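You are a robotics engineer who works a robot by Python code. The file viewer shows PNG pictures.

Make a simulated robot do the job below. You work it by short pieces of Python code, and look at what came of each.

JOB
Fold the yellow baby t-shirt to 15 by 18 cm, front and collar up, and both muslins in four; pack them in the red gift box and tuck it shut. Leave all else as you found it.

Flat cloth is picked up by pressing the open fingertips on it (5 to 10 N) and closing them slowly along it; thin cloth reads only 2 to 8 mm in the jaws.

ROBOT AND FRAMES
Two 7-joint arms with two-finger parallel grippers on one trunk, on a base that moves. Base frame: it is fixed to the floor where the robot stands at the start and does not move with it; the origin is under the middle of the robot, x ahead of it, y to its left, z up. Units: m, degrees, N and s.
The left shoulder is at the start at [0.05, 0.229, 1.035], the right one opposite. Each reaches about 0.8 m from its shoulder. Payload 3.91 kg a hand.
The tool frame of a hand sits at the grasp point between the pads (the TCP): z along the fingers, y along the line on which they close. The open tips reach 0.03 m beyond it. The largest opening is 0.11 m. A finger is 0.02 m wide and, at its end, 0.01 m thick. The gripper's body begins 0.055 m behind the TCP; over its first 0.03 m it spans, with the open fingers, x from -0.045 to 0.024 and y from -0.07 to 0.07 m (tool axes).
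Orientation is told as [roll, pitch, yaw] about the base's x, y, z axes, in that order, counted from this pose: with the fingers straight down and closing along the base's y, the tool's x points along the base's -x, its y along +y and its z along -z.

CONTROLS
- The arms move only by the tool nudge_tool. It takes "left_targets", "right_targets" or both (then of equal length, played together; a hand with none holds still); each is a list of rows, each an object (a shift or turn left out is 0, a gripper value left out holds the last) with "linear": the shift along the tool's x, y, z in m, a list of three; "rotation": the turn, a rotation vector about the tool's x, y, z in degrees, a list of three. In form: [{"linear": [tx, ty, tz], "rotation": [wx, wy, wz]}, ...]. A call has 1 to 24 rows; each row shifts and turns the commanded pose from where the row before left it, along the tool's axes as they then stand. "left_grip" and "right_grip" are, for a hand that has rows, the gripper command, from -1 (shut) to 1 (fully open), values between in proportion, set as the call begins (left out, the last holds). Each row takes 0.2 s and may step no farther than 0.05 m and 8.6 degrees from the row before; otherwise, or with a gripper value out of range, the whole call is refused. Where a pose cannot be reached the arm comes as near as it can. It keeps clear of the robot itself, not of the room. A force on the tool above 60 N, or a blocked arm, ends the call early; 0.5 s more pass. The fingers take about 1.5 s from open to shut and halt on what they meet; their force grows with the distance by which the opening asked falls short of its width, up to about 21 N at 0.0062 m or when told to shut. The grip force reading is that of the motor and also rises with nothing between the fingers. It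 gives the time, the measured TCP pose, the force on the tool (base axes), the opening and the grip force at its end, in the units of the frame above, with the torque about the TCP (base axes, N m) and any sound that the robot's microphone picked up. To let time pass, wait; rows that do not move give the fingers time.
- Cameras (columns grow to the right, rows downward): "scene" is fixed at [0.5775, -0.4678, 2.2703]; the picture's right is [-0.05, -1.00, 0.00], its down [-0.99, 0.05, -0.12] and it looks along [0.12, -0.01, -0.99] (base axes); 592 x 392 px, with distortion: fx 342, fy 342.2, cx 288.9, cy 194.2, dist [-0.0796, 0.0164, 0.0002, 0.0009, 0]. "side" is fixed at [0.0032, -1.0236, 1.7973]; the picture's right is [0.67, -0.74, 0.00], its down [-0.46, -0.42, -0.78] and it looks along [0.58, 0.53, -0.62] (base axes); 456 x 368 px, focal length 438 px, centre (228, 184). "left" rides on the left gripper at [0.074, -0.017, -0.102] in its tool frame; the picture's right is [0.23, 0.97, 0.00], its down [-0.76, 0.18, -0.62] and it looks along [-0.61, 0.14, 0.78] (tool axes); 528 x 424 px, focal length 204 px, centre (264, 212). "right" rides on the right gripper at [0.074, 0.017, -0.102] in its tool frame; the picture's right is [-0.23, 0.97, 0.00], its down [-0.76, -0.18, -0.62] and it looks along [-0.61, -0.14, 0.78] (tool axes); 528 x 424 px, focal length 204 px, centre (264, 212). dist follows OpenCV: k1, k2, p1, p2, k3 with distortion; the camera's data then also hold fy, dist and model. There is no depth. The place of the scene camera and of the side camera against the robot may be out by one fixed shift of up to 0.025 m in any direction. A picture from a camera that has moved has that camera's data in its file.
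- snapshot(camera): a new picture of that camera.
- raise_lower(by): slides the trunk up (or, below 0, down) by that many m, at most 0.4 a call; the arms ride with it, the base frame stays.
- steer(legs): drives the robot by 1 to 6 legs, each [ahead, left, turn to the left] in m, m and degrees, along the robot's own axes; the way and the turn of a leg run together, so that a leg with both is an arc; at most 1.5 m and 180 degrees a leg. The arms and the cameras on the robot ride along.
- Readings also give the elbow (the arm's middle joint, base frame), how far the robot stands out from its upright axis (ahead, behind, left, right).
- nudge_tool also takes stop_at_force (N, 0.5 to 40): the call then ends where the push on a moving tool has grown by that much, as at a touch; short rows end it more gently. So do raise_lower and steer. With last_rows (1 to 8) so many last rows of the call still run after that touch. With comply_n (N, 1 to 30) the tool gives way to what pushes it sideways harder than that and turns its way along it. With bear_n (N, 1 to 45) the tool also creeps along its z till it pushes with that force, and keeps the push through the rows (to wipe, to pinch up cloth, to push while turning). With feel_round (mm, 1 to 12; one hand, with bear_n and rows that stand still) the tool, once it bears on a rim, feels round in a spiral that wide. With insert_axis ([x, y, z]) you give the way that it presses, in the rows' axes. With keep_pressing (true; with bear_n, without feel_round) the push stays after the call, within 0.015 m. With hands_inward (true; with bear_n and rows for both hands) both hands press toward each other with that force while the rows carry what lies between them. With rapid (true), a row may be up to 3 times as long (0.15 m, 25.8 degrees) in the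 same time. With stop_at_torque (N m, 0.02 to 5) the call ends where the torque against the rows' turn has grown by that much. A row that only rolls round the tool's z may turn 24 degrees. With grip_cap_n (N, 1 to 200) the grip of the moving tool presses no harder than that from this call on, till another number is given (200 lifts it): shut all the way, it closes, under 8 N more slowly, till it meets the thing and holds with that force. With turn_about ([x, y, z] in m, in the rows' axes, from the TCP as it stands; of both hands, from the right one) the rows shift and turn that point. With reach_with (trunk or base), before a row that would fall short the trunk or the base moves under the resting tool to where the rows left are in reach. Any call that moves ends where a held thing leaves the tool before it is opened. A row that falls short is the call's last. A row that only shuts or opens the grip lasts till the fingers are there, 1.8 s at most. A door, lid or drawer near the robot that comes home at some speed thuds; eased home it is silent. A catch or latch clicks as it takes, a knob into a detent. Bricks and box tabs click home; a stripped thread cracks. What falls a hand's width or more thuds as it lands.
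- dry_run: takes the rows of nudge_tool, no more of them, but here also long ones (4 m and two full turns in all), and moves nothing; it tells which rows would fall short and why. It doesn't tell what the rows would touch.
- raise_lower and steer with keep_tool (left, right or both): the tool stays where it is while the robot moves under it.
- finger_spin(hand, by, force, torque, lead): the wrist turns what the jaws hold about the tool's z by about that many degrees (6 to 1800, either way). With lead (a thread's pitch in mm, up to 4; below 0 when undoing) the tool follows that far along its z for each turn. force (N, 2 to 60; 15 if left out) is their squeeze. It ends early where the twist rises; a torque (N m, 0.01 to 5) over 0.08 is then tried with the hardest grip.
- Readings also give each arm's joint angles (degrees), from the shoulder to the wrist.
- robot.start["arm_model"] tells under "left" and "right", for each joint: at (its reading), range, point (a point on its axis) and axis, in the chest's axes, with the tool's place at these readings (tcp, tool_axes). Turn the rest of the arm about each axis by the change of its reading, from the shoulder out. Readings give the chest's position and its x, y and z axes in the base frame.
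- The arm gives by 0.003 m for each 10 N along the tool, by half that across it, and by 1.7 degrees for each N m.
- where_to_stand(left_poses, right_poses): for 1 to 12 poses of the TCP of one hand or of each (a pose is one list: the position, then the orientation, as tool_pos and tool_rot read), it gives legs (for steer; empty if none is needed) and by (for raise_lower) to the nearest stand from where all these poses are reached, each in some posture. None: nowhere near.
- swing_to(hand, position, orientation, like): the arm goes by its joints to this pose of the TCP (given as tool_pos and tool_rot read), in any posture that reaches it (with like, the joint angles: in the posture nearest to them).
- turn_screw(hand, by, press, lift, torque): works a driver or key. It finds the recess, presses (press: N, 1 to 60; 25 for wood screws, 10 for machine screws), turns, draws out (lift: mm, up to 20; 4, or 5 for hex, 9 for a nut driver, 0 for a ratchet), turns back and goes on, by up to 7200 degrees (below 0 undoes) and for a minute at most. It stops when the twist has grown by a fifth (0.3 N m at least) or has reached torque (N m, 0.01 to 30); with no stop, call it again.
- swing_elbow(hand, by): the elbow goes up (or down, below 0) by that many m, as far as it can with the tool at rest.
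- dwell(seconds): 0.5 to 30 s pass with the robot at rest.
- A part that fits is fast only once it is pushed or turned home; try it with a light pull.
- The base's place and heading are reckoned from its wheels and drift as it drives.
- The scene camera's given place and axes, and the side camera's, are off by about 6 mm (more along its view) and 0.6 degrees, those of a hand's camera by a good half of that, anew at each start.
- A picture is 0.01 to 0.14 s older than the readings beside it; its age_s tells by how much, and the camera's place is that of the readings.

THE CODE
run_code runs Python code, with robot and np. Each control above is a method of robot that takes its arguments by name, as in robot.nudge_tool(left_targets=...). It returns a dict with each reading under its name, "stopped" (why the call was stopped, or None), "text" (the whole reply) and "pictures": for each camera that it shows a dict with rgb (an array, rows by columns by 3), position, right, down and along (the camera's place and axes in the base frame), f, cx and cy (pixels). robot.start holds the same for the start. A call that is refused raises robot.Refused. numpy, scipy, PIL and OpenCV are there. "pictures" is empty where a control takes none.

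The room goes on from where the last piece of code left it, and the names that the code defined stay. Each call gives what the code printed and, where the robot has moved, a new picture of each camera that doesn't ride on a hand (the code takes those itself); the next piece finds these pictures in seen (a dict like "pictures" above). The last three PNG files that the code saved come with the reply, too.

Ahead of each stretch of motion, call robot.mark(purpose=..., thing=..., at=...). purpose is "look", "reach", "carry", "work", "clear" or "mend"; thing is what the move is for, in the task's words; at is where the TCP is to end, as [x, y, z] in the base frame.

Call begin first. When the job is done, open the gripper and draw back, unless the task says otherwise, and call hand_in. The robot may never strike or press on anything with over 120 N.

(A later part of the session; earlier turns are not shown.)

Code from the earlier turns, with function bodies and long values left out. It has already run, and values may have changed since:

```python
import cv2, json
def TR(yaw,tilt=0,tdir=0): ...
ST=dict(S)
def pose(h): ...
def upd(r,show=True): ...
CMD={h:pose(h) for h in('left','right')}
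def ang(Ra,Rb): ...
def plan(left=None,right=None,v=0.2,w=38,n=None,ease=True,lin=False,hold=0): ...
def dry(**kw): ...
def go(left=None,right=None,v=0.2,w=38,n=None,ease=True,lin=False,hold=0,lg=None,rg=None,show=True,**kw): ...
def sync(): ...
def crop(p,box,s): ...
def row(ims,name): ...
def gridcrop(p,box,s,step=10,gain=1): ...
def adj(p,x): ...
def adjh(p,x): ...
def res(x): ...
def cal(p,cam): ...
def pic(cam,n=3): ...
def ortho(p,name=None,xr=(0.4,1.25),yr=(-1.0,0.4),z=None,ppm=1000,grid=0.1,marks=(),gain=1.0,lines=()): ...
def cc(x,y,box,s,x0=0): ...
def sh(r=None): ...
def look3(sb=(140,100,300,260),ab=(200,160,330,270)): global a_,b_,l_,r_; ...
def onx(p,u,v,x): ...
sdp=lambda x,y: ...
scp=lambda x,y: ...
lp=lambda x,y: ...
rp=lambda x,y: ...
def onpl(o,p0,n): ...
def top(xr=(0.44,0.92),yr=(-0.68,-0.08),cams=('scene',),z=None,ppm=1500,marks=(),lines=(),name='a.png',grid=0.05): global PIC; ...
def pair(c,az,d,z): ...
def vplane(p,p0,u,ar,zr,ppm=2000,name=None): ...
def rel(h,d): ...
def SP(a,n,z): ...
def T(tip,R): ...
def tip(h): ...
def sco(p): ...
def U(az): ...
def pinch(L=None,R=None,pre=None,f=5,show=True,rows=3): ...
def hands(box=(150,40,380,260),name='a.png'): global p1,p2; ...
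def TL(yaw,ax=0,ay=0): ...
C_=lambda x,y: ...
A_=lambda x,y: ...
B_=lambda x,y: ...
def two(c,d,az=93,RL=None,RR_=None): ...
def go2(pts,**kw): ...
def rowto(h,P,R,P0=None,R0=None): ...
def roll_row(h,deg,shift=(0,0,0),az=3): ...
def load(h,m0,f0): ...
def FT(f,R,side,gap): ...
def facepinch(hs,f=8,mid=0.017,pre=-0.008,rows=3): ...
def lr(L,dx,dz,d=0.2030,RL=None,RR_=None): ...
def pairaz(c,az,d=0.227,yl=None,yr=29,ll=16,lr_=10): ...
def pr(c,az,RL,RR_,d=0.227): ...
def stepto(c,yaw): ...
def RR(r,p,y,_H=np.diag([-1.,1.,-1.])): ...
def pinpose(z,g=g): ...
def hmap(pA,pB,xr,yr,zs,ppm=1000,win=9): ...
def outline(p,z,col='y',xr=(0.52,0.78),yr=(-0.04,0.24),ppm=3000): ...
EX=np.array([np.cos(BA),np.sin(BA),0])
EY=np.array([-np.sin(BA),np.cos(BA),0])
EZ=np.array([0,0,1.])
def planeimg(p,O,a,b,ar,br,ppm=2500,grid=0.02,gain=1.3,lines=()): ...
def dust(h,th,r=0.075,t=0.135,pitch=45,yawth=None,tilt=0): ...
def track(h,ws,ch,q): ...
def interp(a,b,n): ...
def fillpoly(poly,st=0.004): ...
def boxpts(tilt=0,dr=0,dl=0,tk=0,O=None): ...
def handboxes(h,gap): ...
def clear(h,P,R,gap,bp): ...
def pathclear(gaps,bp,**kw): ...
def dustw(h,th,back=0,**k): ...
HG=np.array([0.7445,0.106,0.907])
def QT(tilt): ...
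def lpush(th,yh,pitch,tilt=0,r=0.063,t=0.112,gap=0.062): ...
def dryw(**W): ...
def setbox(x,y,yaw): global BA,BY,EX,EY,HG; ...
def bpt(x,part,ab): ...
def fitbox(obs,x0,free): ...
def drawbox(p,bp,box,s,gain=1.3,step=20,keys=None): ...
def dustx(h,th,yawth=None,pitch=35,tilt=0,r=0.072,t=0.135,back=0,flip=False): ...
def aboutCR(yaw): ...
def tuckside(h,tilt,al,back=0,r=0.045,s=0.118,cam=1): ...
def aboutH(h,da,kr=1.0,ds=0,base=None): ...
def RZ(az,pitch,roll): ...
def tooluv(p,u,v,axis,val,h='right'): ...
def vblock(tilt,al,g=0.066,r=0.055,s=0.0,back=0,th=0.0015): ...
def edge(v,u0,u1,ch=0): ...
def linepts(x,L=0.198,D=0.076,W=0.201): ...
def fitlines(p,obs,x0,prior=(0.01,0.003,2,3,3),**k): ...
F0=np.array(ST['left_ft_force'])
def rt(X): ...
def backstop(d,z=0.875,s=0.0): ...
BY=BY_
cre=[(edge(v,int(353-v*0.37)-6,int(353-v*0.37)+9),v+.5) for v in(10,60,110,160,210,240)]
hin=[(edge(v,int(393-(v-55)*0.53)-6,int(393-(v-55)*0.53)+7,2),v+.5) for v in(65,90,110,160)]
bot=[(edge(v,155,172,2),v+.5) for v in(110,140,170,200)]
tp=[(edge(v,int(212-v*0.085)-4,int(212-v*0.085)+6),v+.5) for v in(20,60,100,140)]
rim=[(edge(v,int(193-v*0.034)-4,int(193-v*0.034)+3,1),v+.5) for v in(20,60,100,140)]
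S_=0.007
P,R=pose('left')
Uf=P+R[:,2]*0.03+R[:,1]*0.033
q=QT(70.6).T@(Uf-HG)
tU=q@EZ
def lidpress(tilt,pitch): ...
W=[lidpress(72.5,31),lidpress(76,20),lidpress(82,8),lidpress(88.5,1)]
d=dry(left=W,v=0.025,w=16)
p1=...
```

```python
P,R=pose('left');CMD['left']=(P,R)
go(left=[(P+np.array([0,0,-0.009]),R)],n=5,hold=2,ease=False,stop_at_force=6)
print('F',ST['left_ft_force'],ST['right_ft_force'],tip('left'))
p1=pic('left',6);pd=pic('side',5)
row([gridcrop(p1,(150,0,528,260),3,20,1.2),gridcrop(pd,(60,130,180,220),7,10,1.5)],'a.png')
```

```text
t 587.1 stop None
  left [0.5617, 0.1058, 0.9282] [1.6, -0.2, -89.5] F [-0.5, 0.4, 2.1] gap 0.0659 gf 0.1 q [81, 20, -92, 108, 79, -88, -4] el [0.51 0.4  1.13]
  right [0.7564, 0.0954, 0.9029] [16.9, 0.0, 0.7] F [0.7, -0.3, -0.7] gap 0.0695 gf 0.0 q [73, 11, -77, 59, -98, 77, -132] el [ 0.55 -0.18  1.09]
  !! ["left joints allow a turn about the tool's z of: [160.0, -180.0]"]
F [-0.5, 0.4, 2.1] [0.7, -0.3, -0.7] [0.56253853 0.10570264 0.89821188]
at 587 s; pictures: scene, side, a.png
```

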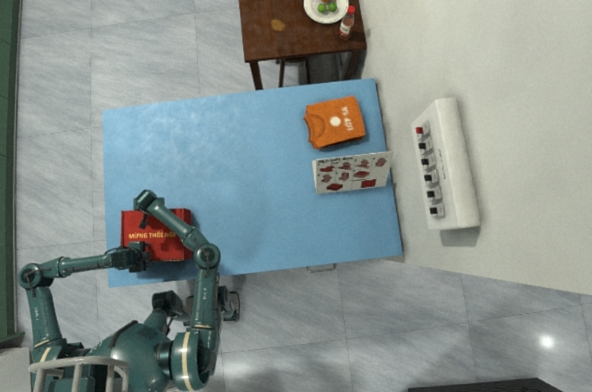

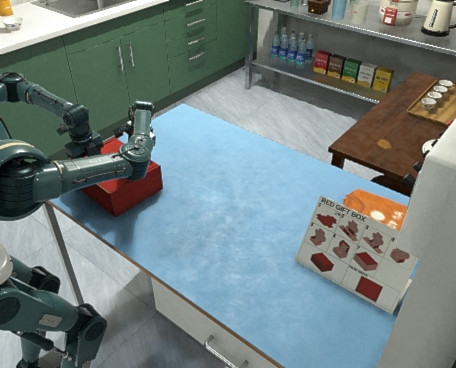

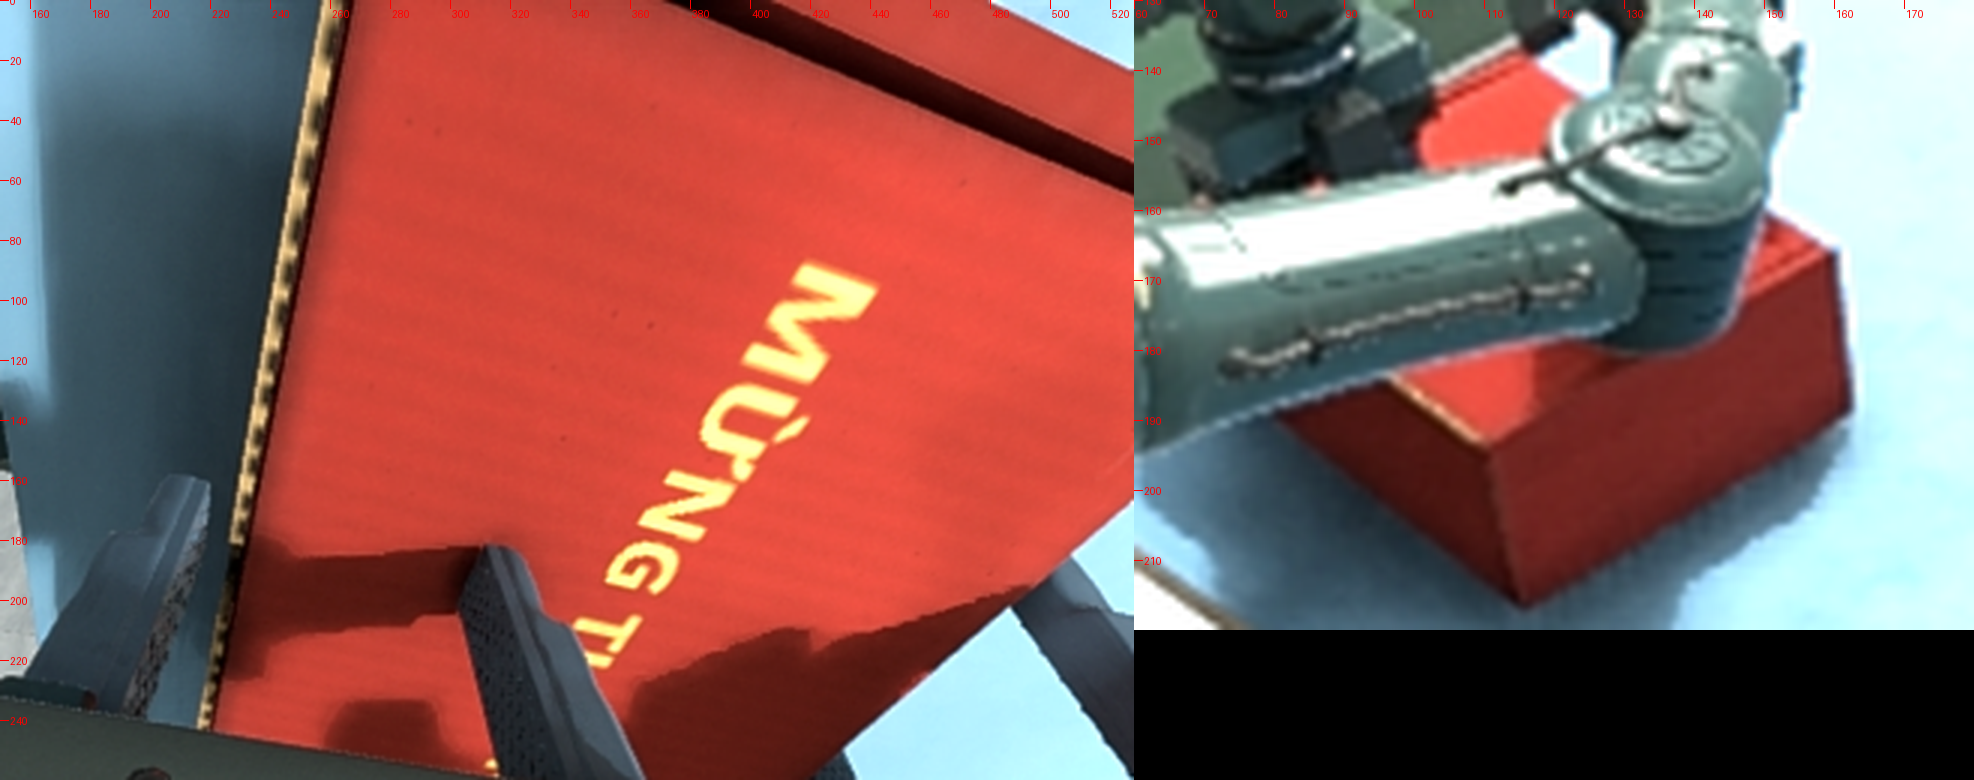

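```python
P,R=pose('left');CMD['left']=(P,R);Pr,Rr=pose('right');CMD['right']=(Pr,Rr)
wl=[(P+np.array([0,0,0.015]),R),(P+np.array([0,0,0.05]),R),(P+np.array([0,0.005,0.06]),R)]
wr=[(Pr+np.array([0.012,-0.003,0.02]),Rr),(np.array([0.755,0.03,0.99]),TL(1,0,-12)),(np.array([0.66,-0.2,1.05]),TL(2,0,0))]
pathclear({'right':0.07,'left':0.066},boxpts(90,90,90,90,O=np.array([0.743,0.10,0.907])),left=wl,right=wr,v=0.16)
d=dry(left=wl,right=wr,v=0.16)
if 'every row' in d['text']:
    robot.mark(purpose='clear',thing='red gift box',at=[float(v) for v in wr[-1][0]])
    go(left=wl,right=wr,v=0.16)
    p1=pic('left',6);pd=pic('side',6);p2=pic('right',6)
    row([gridcrop(p1,(150,0,528,260),2.6,20,1.2),gridcrop(pd,(55,125,175,220),7,10,1.5)],'a.png')
    gridcrop(p2,(300,0,528,260),4,20,1.3).save('b.png')
```

```text
left 13 {'lid': (0.0, 'f+', 0), 'dr': (0.111, 'body', 0), 'dl': (0.1, 'F+', 0), 'tk': (0.015, 'f-', 0), 'wall': (0.014, 'f-', 0)}
right 13 {'lid': (0.002, 'F-', 0), 'dr': (0.041, 'body', 0), 'dl': (0.069, 'F+', 0), 'tk': (0.13, 'cam', 0), 'wall': (0.002, 'F-', 0)}
dry 13 rows: every row is in reach
t 590.2 stop None
  left [0.5616, 0.1109, 0.9878] [1.4, -0.2, -89.5] F [-0.2, 0.0, 0.0] gap 0.0659 gf 0.1 q [86, 20, -87, 110, 86, -93, -4] el [0.51 0.41 1.16]
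  right [0.6605, -0.2001, 1.0489] [0.2, -0.1, 2.4] F [0.1, -0.1, -0.4] gap 0.0695 gf 0.1 q [84, 58, -72, 102, -90, 104, -136] el [ 0.45 -0.4   1.17]
  !! ["left joints allow a turn about the tool's z of: [160.0, -180.0]", "right joints allow a turn about the tool's z of: [300.0, -30.0]"]
at 590 s; pictures: scene, side, a.png, b.png
```

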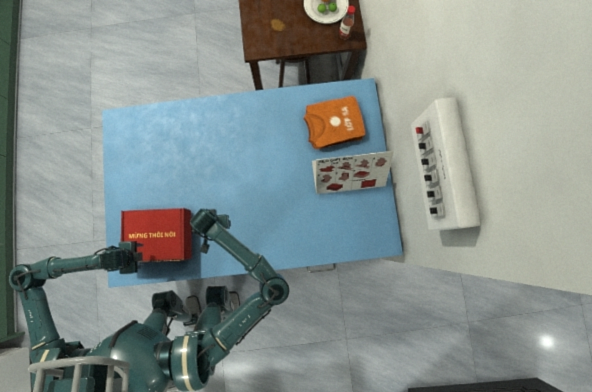

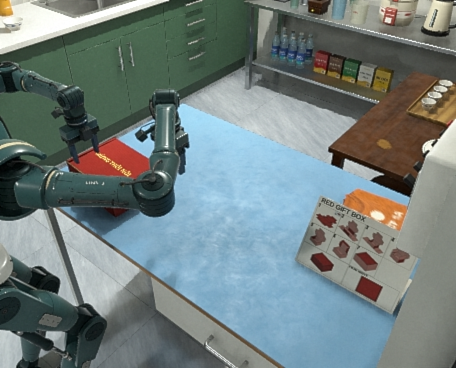

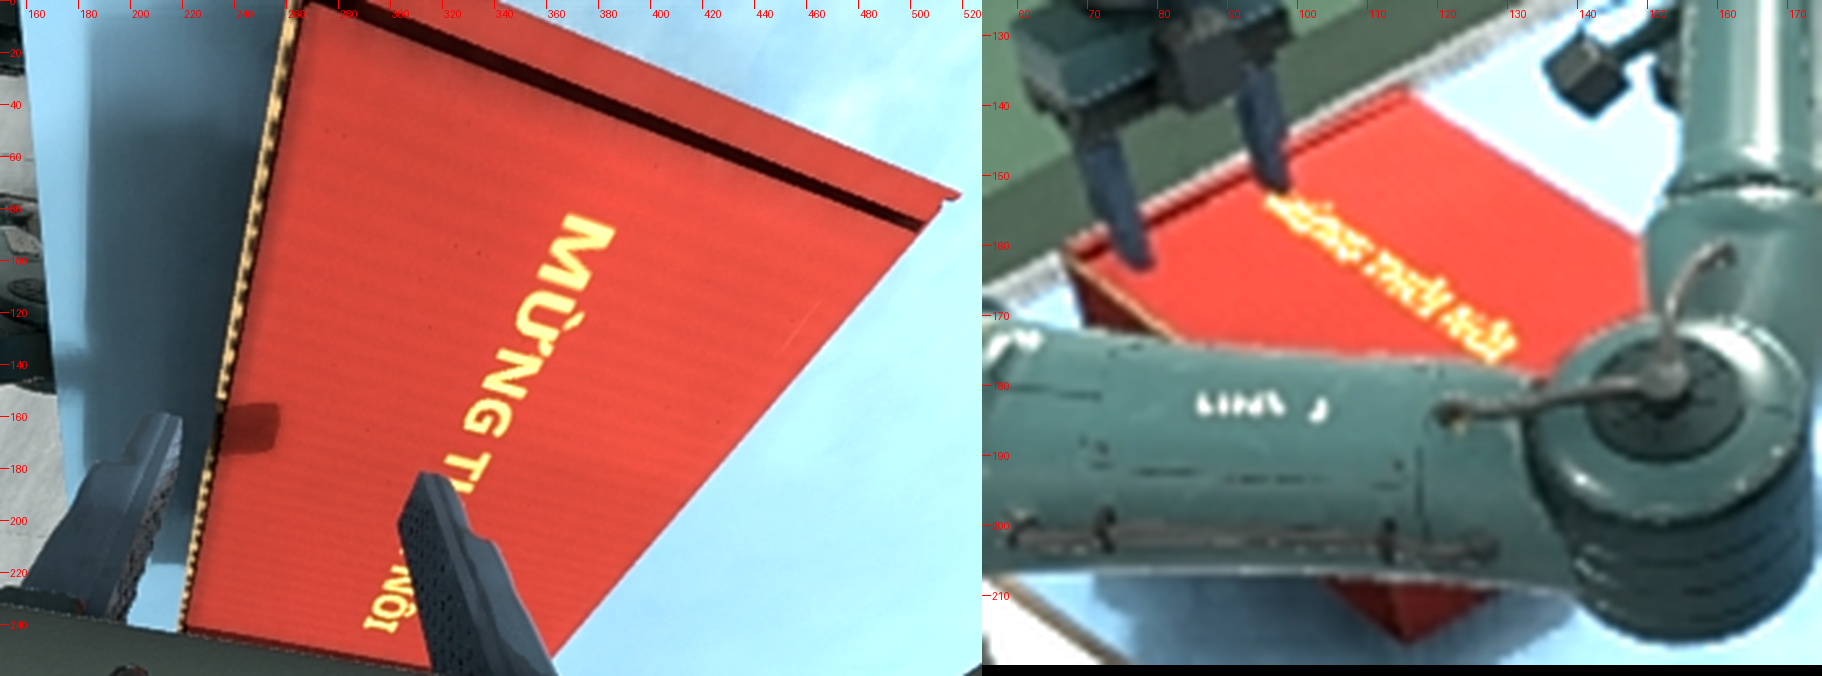

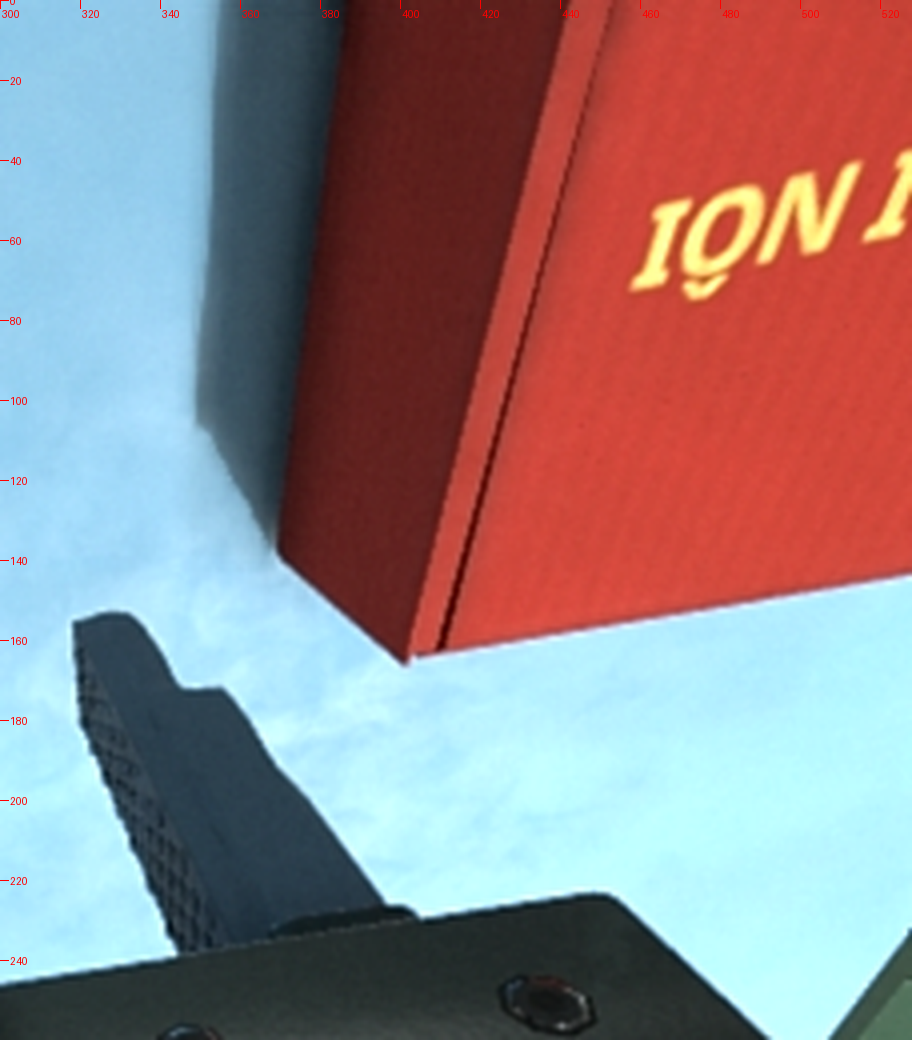

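```python
pa=p1
upd(robot.dwell(seconds=10),False)
p1=pic('left',6)
row([gridcrop(pa,(220,0,360,120),6,10,1.2),gridcrop(p1,(220,0,360,120),6,10,1.2)],'a.png')
a_=cv2.cvtColor(pa['rgb'][20:230,300:400].astype(np.uint8),cv2.COLOR_RGB2GRAY).astype(np.float32);b_=cv2.cvtColor(p1['rgb'][20:230,300:400].astype(np.uint8),cv2.COLOR_RGB2GRAY).astype(np.float32)
print(cv2.phaseCorrelate(a_[40:150,:],b_[40:150,:]))
```

```text
((-0.11794991167337798, 0.017826536501402757), 0.9911390336354574)
at 600 s; pictures: scene, side, a.png
```

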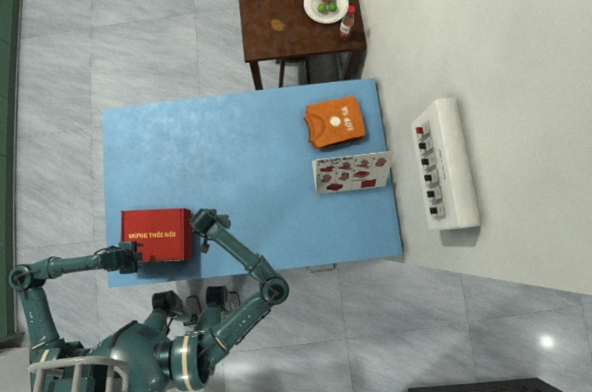

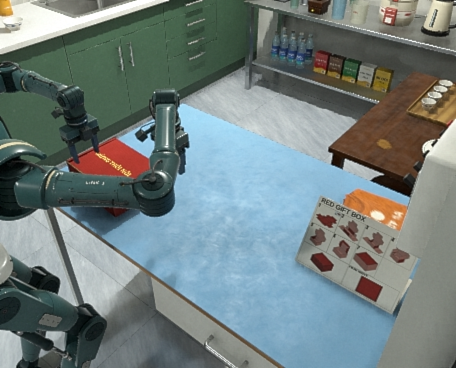

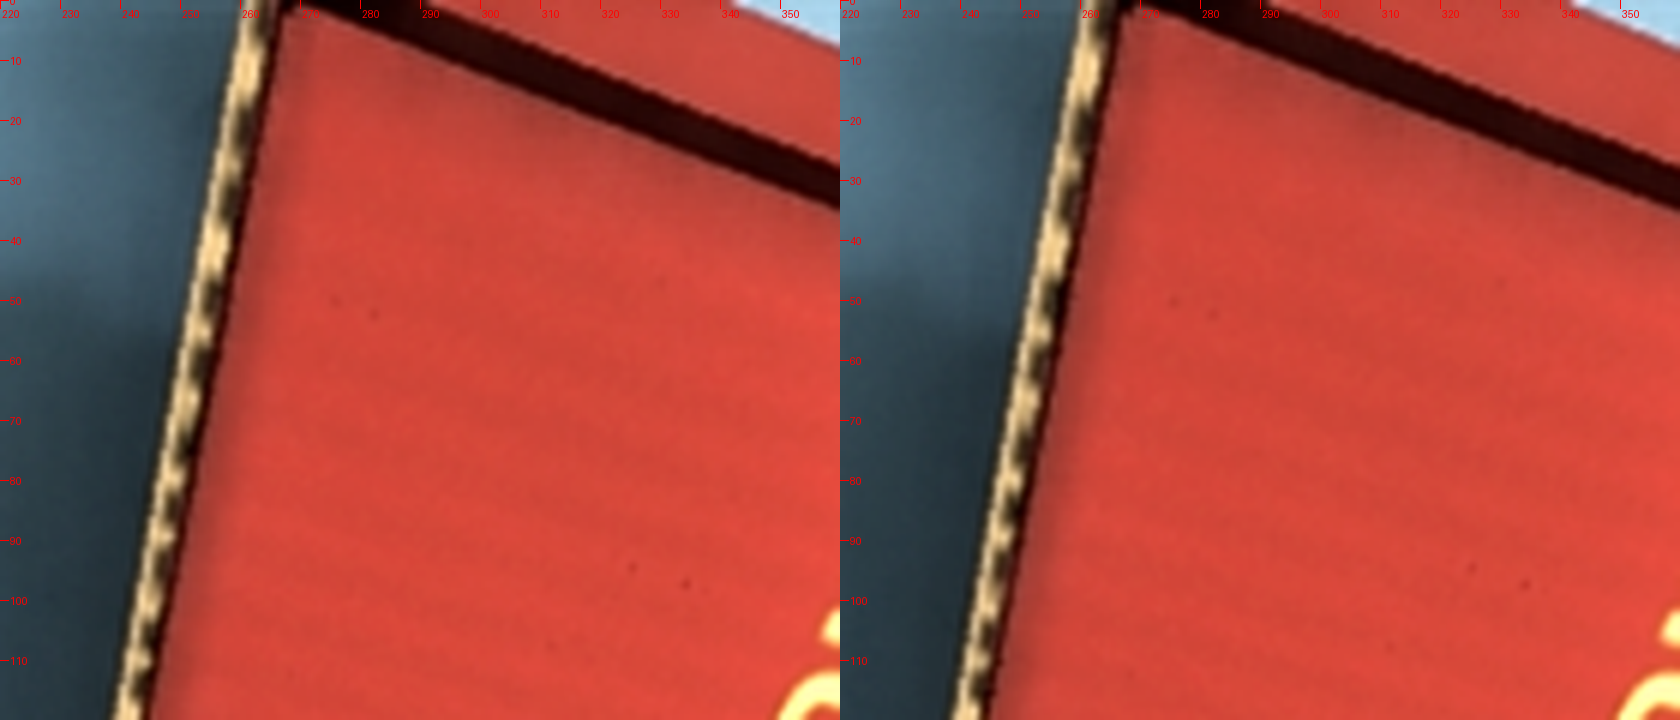

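```python
sync();P,R=CMD['left']
wl=[(np.array([0.558,0.19,1.04]),TR(-80,1,0)),(np.array([0.545,0.35,1.07]),TR(-60,0,0))]
d=dry(left=wl,v=0.18)
if 'every row' in d['text']:
    robot.mark(purpose='clear',thing='red gift box',at=[float(v) for v in wl[-1][0]])
    go(left=wl,v=0.18,lg=0.09)
ps=pic('scene',5);s0=cal(robot.start['pictures']['scene'],'scene')
row([gridcrop(s0,(70,60,490,320),2.2,40),gridcrop(ps,(70,60,490,320),2.2,40)],'a.png')
row([gridcrop(s0,(290,85,410,205),7,20),gridcrop(ps,(290,85,410,205),7,20)],'b.png')
row([ortho(s0,None,(0.48,0.82),(-0.1,0.3),0.907,2200,0.05,()),ortho(ps,None,(0.48,0.82),(-0.1,0.3),0.907,2200,0.05,())],'c.png')
```

```text
dry 9 rows: every row is in reach
t 602.4 stop None
  left [0.545, 0.3508, 1.0699] [0.2, -0.3, -60.0] F [0.0, 0.1, 0.0] gap 0.0896 gf 0.0 q [92, 64, -76, 121, 99, -103, -5] el [0.36 0.58 1.19]
  right [0.6606, -0.2003, 1.0488] [0.1, 0.0, 2.3] F [0.0, 0.0, -0.5] gap 0.0695 gf 0.1 q [84, 58, -72, 102, -90, 104, -136] el [ 0.45 -0.4   1.17]
  !! ["left joints allow a turn about the tool's z of: [160.0, -180.0]"]
at 602 s; pictures: scene, side, a.png, b.png, c.png
```

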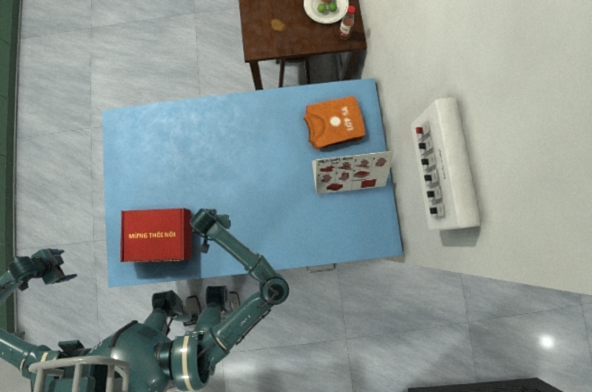

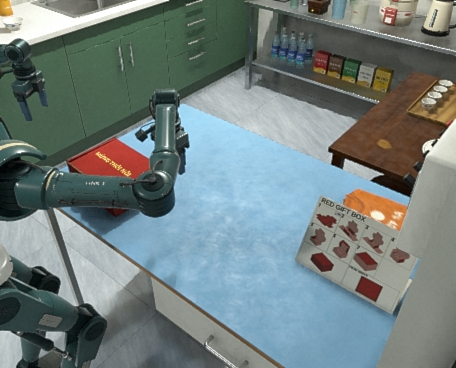

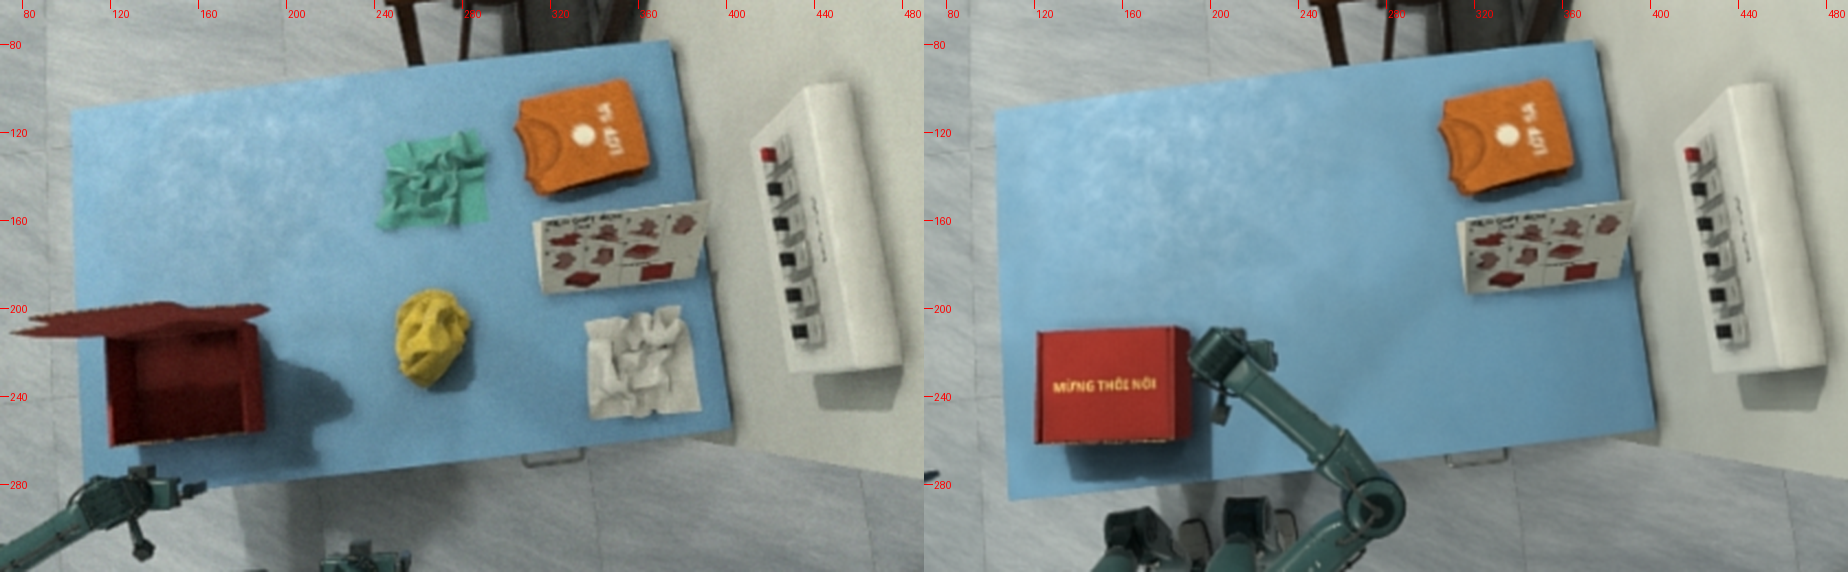

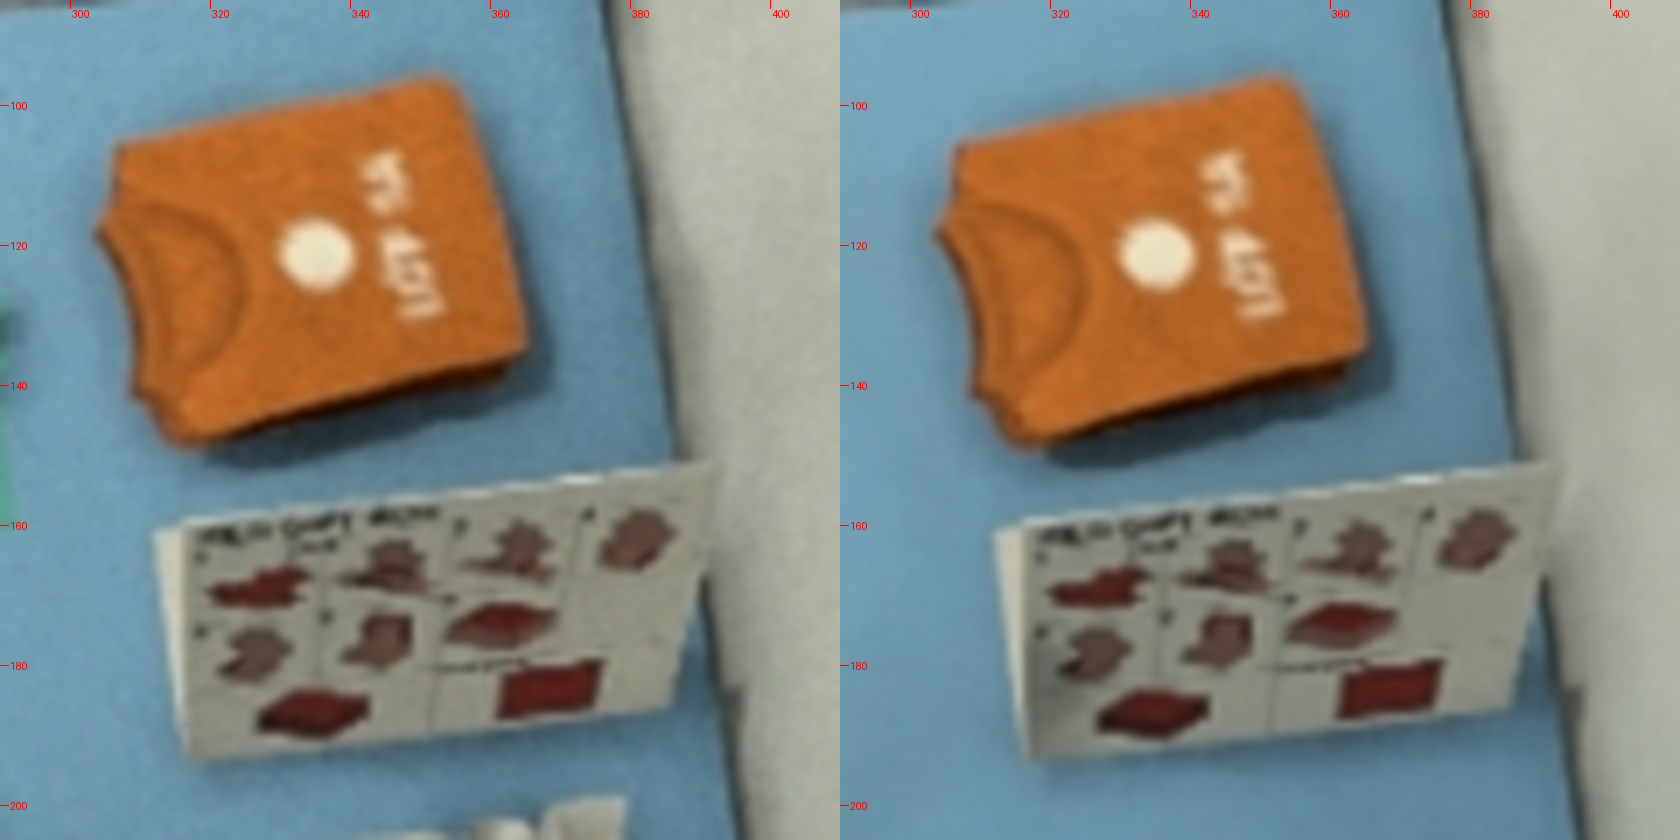

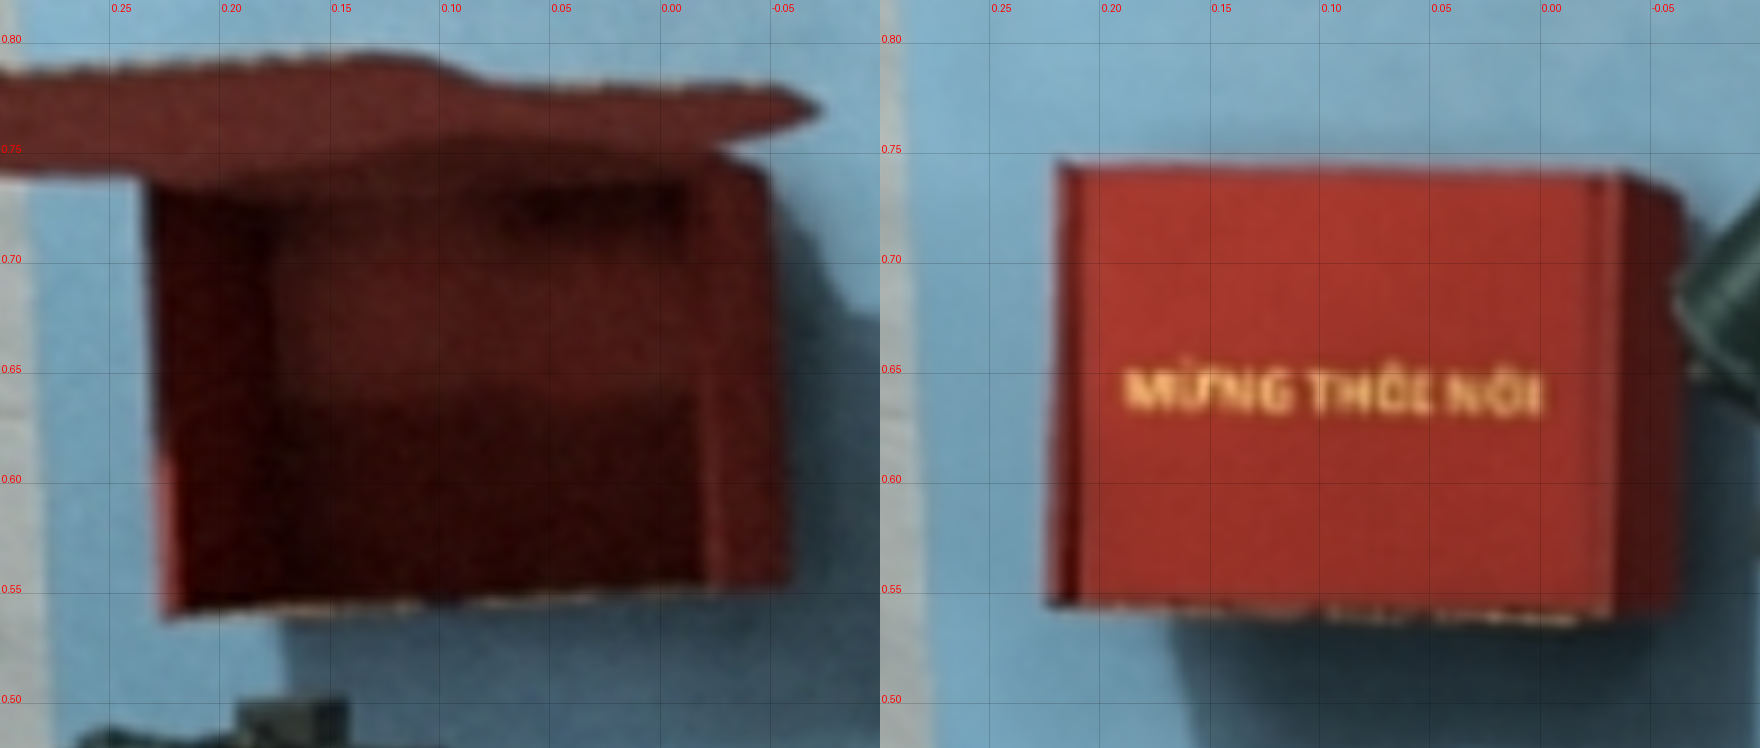

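Request:
hand_in()

```text
Handed in.
```

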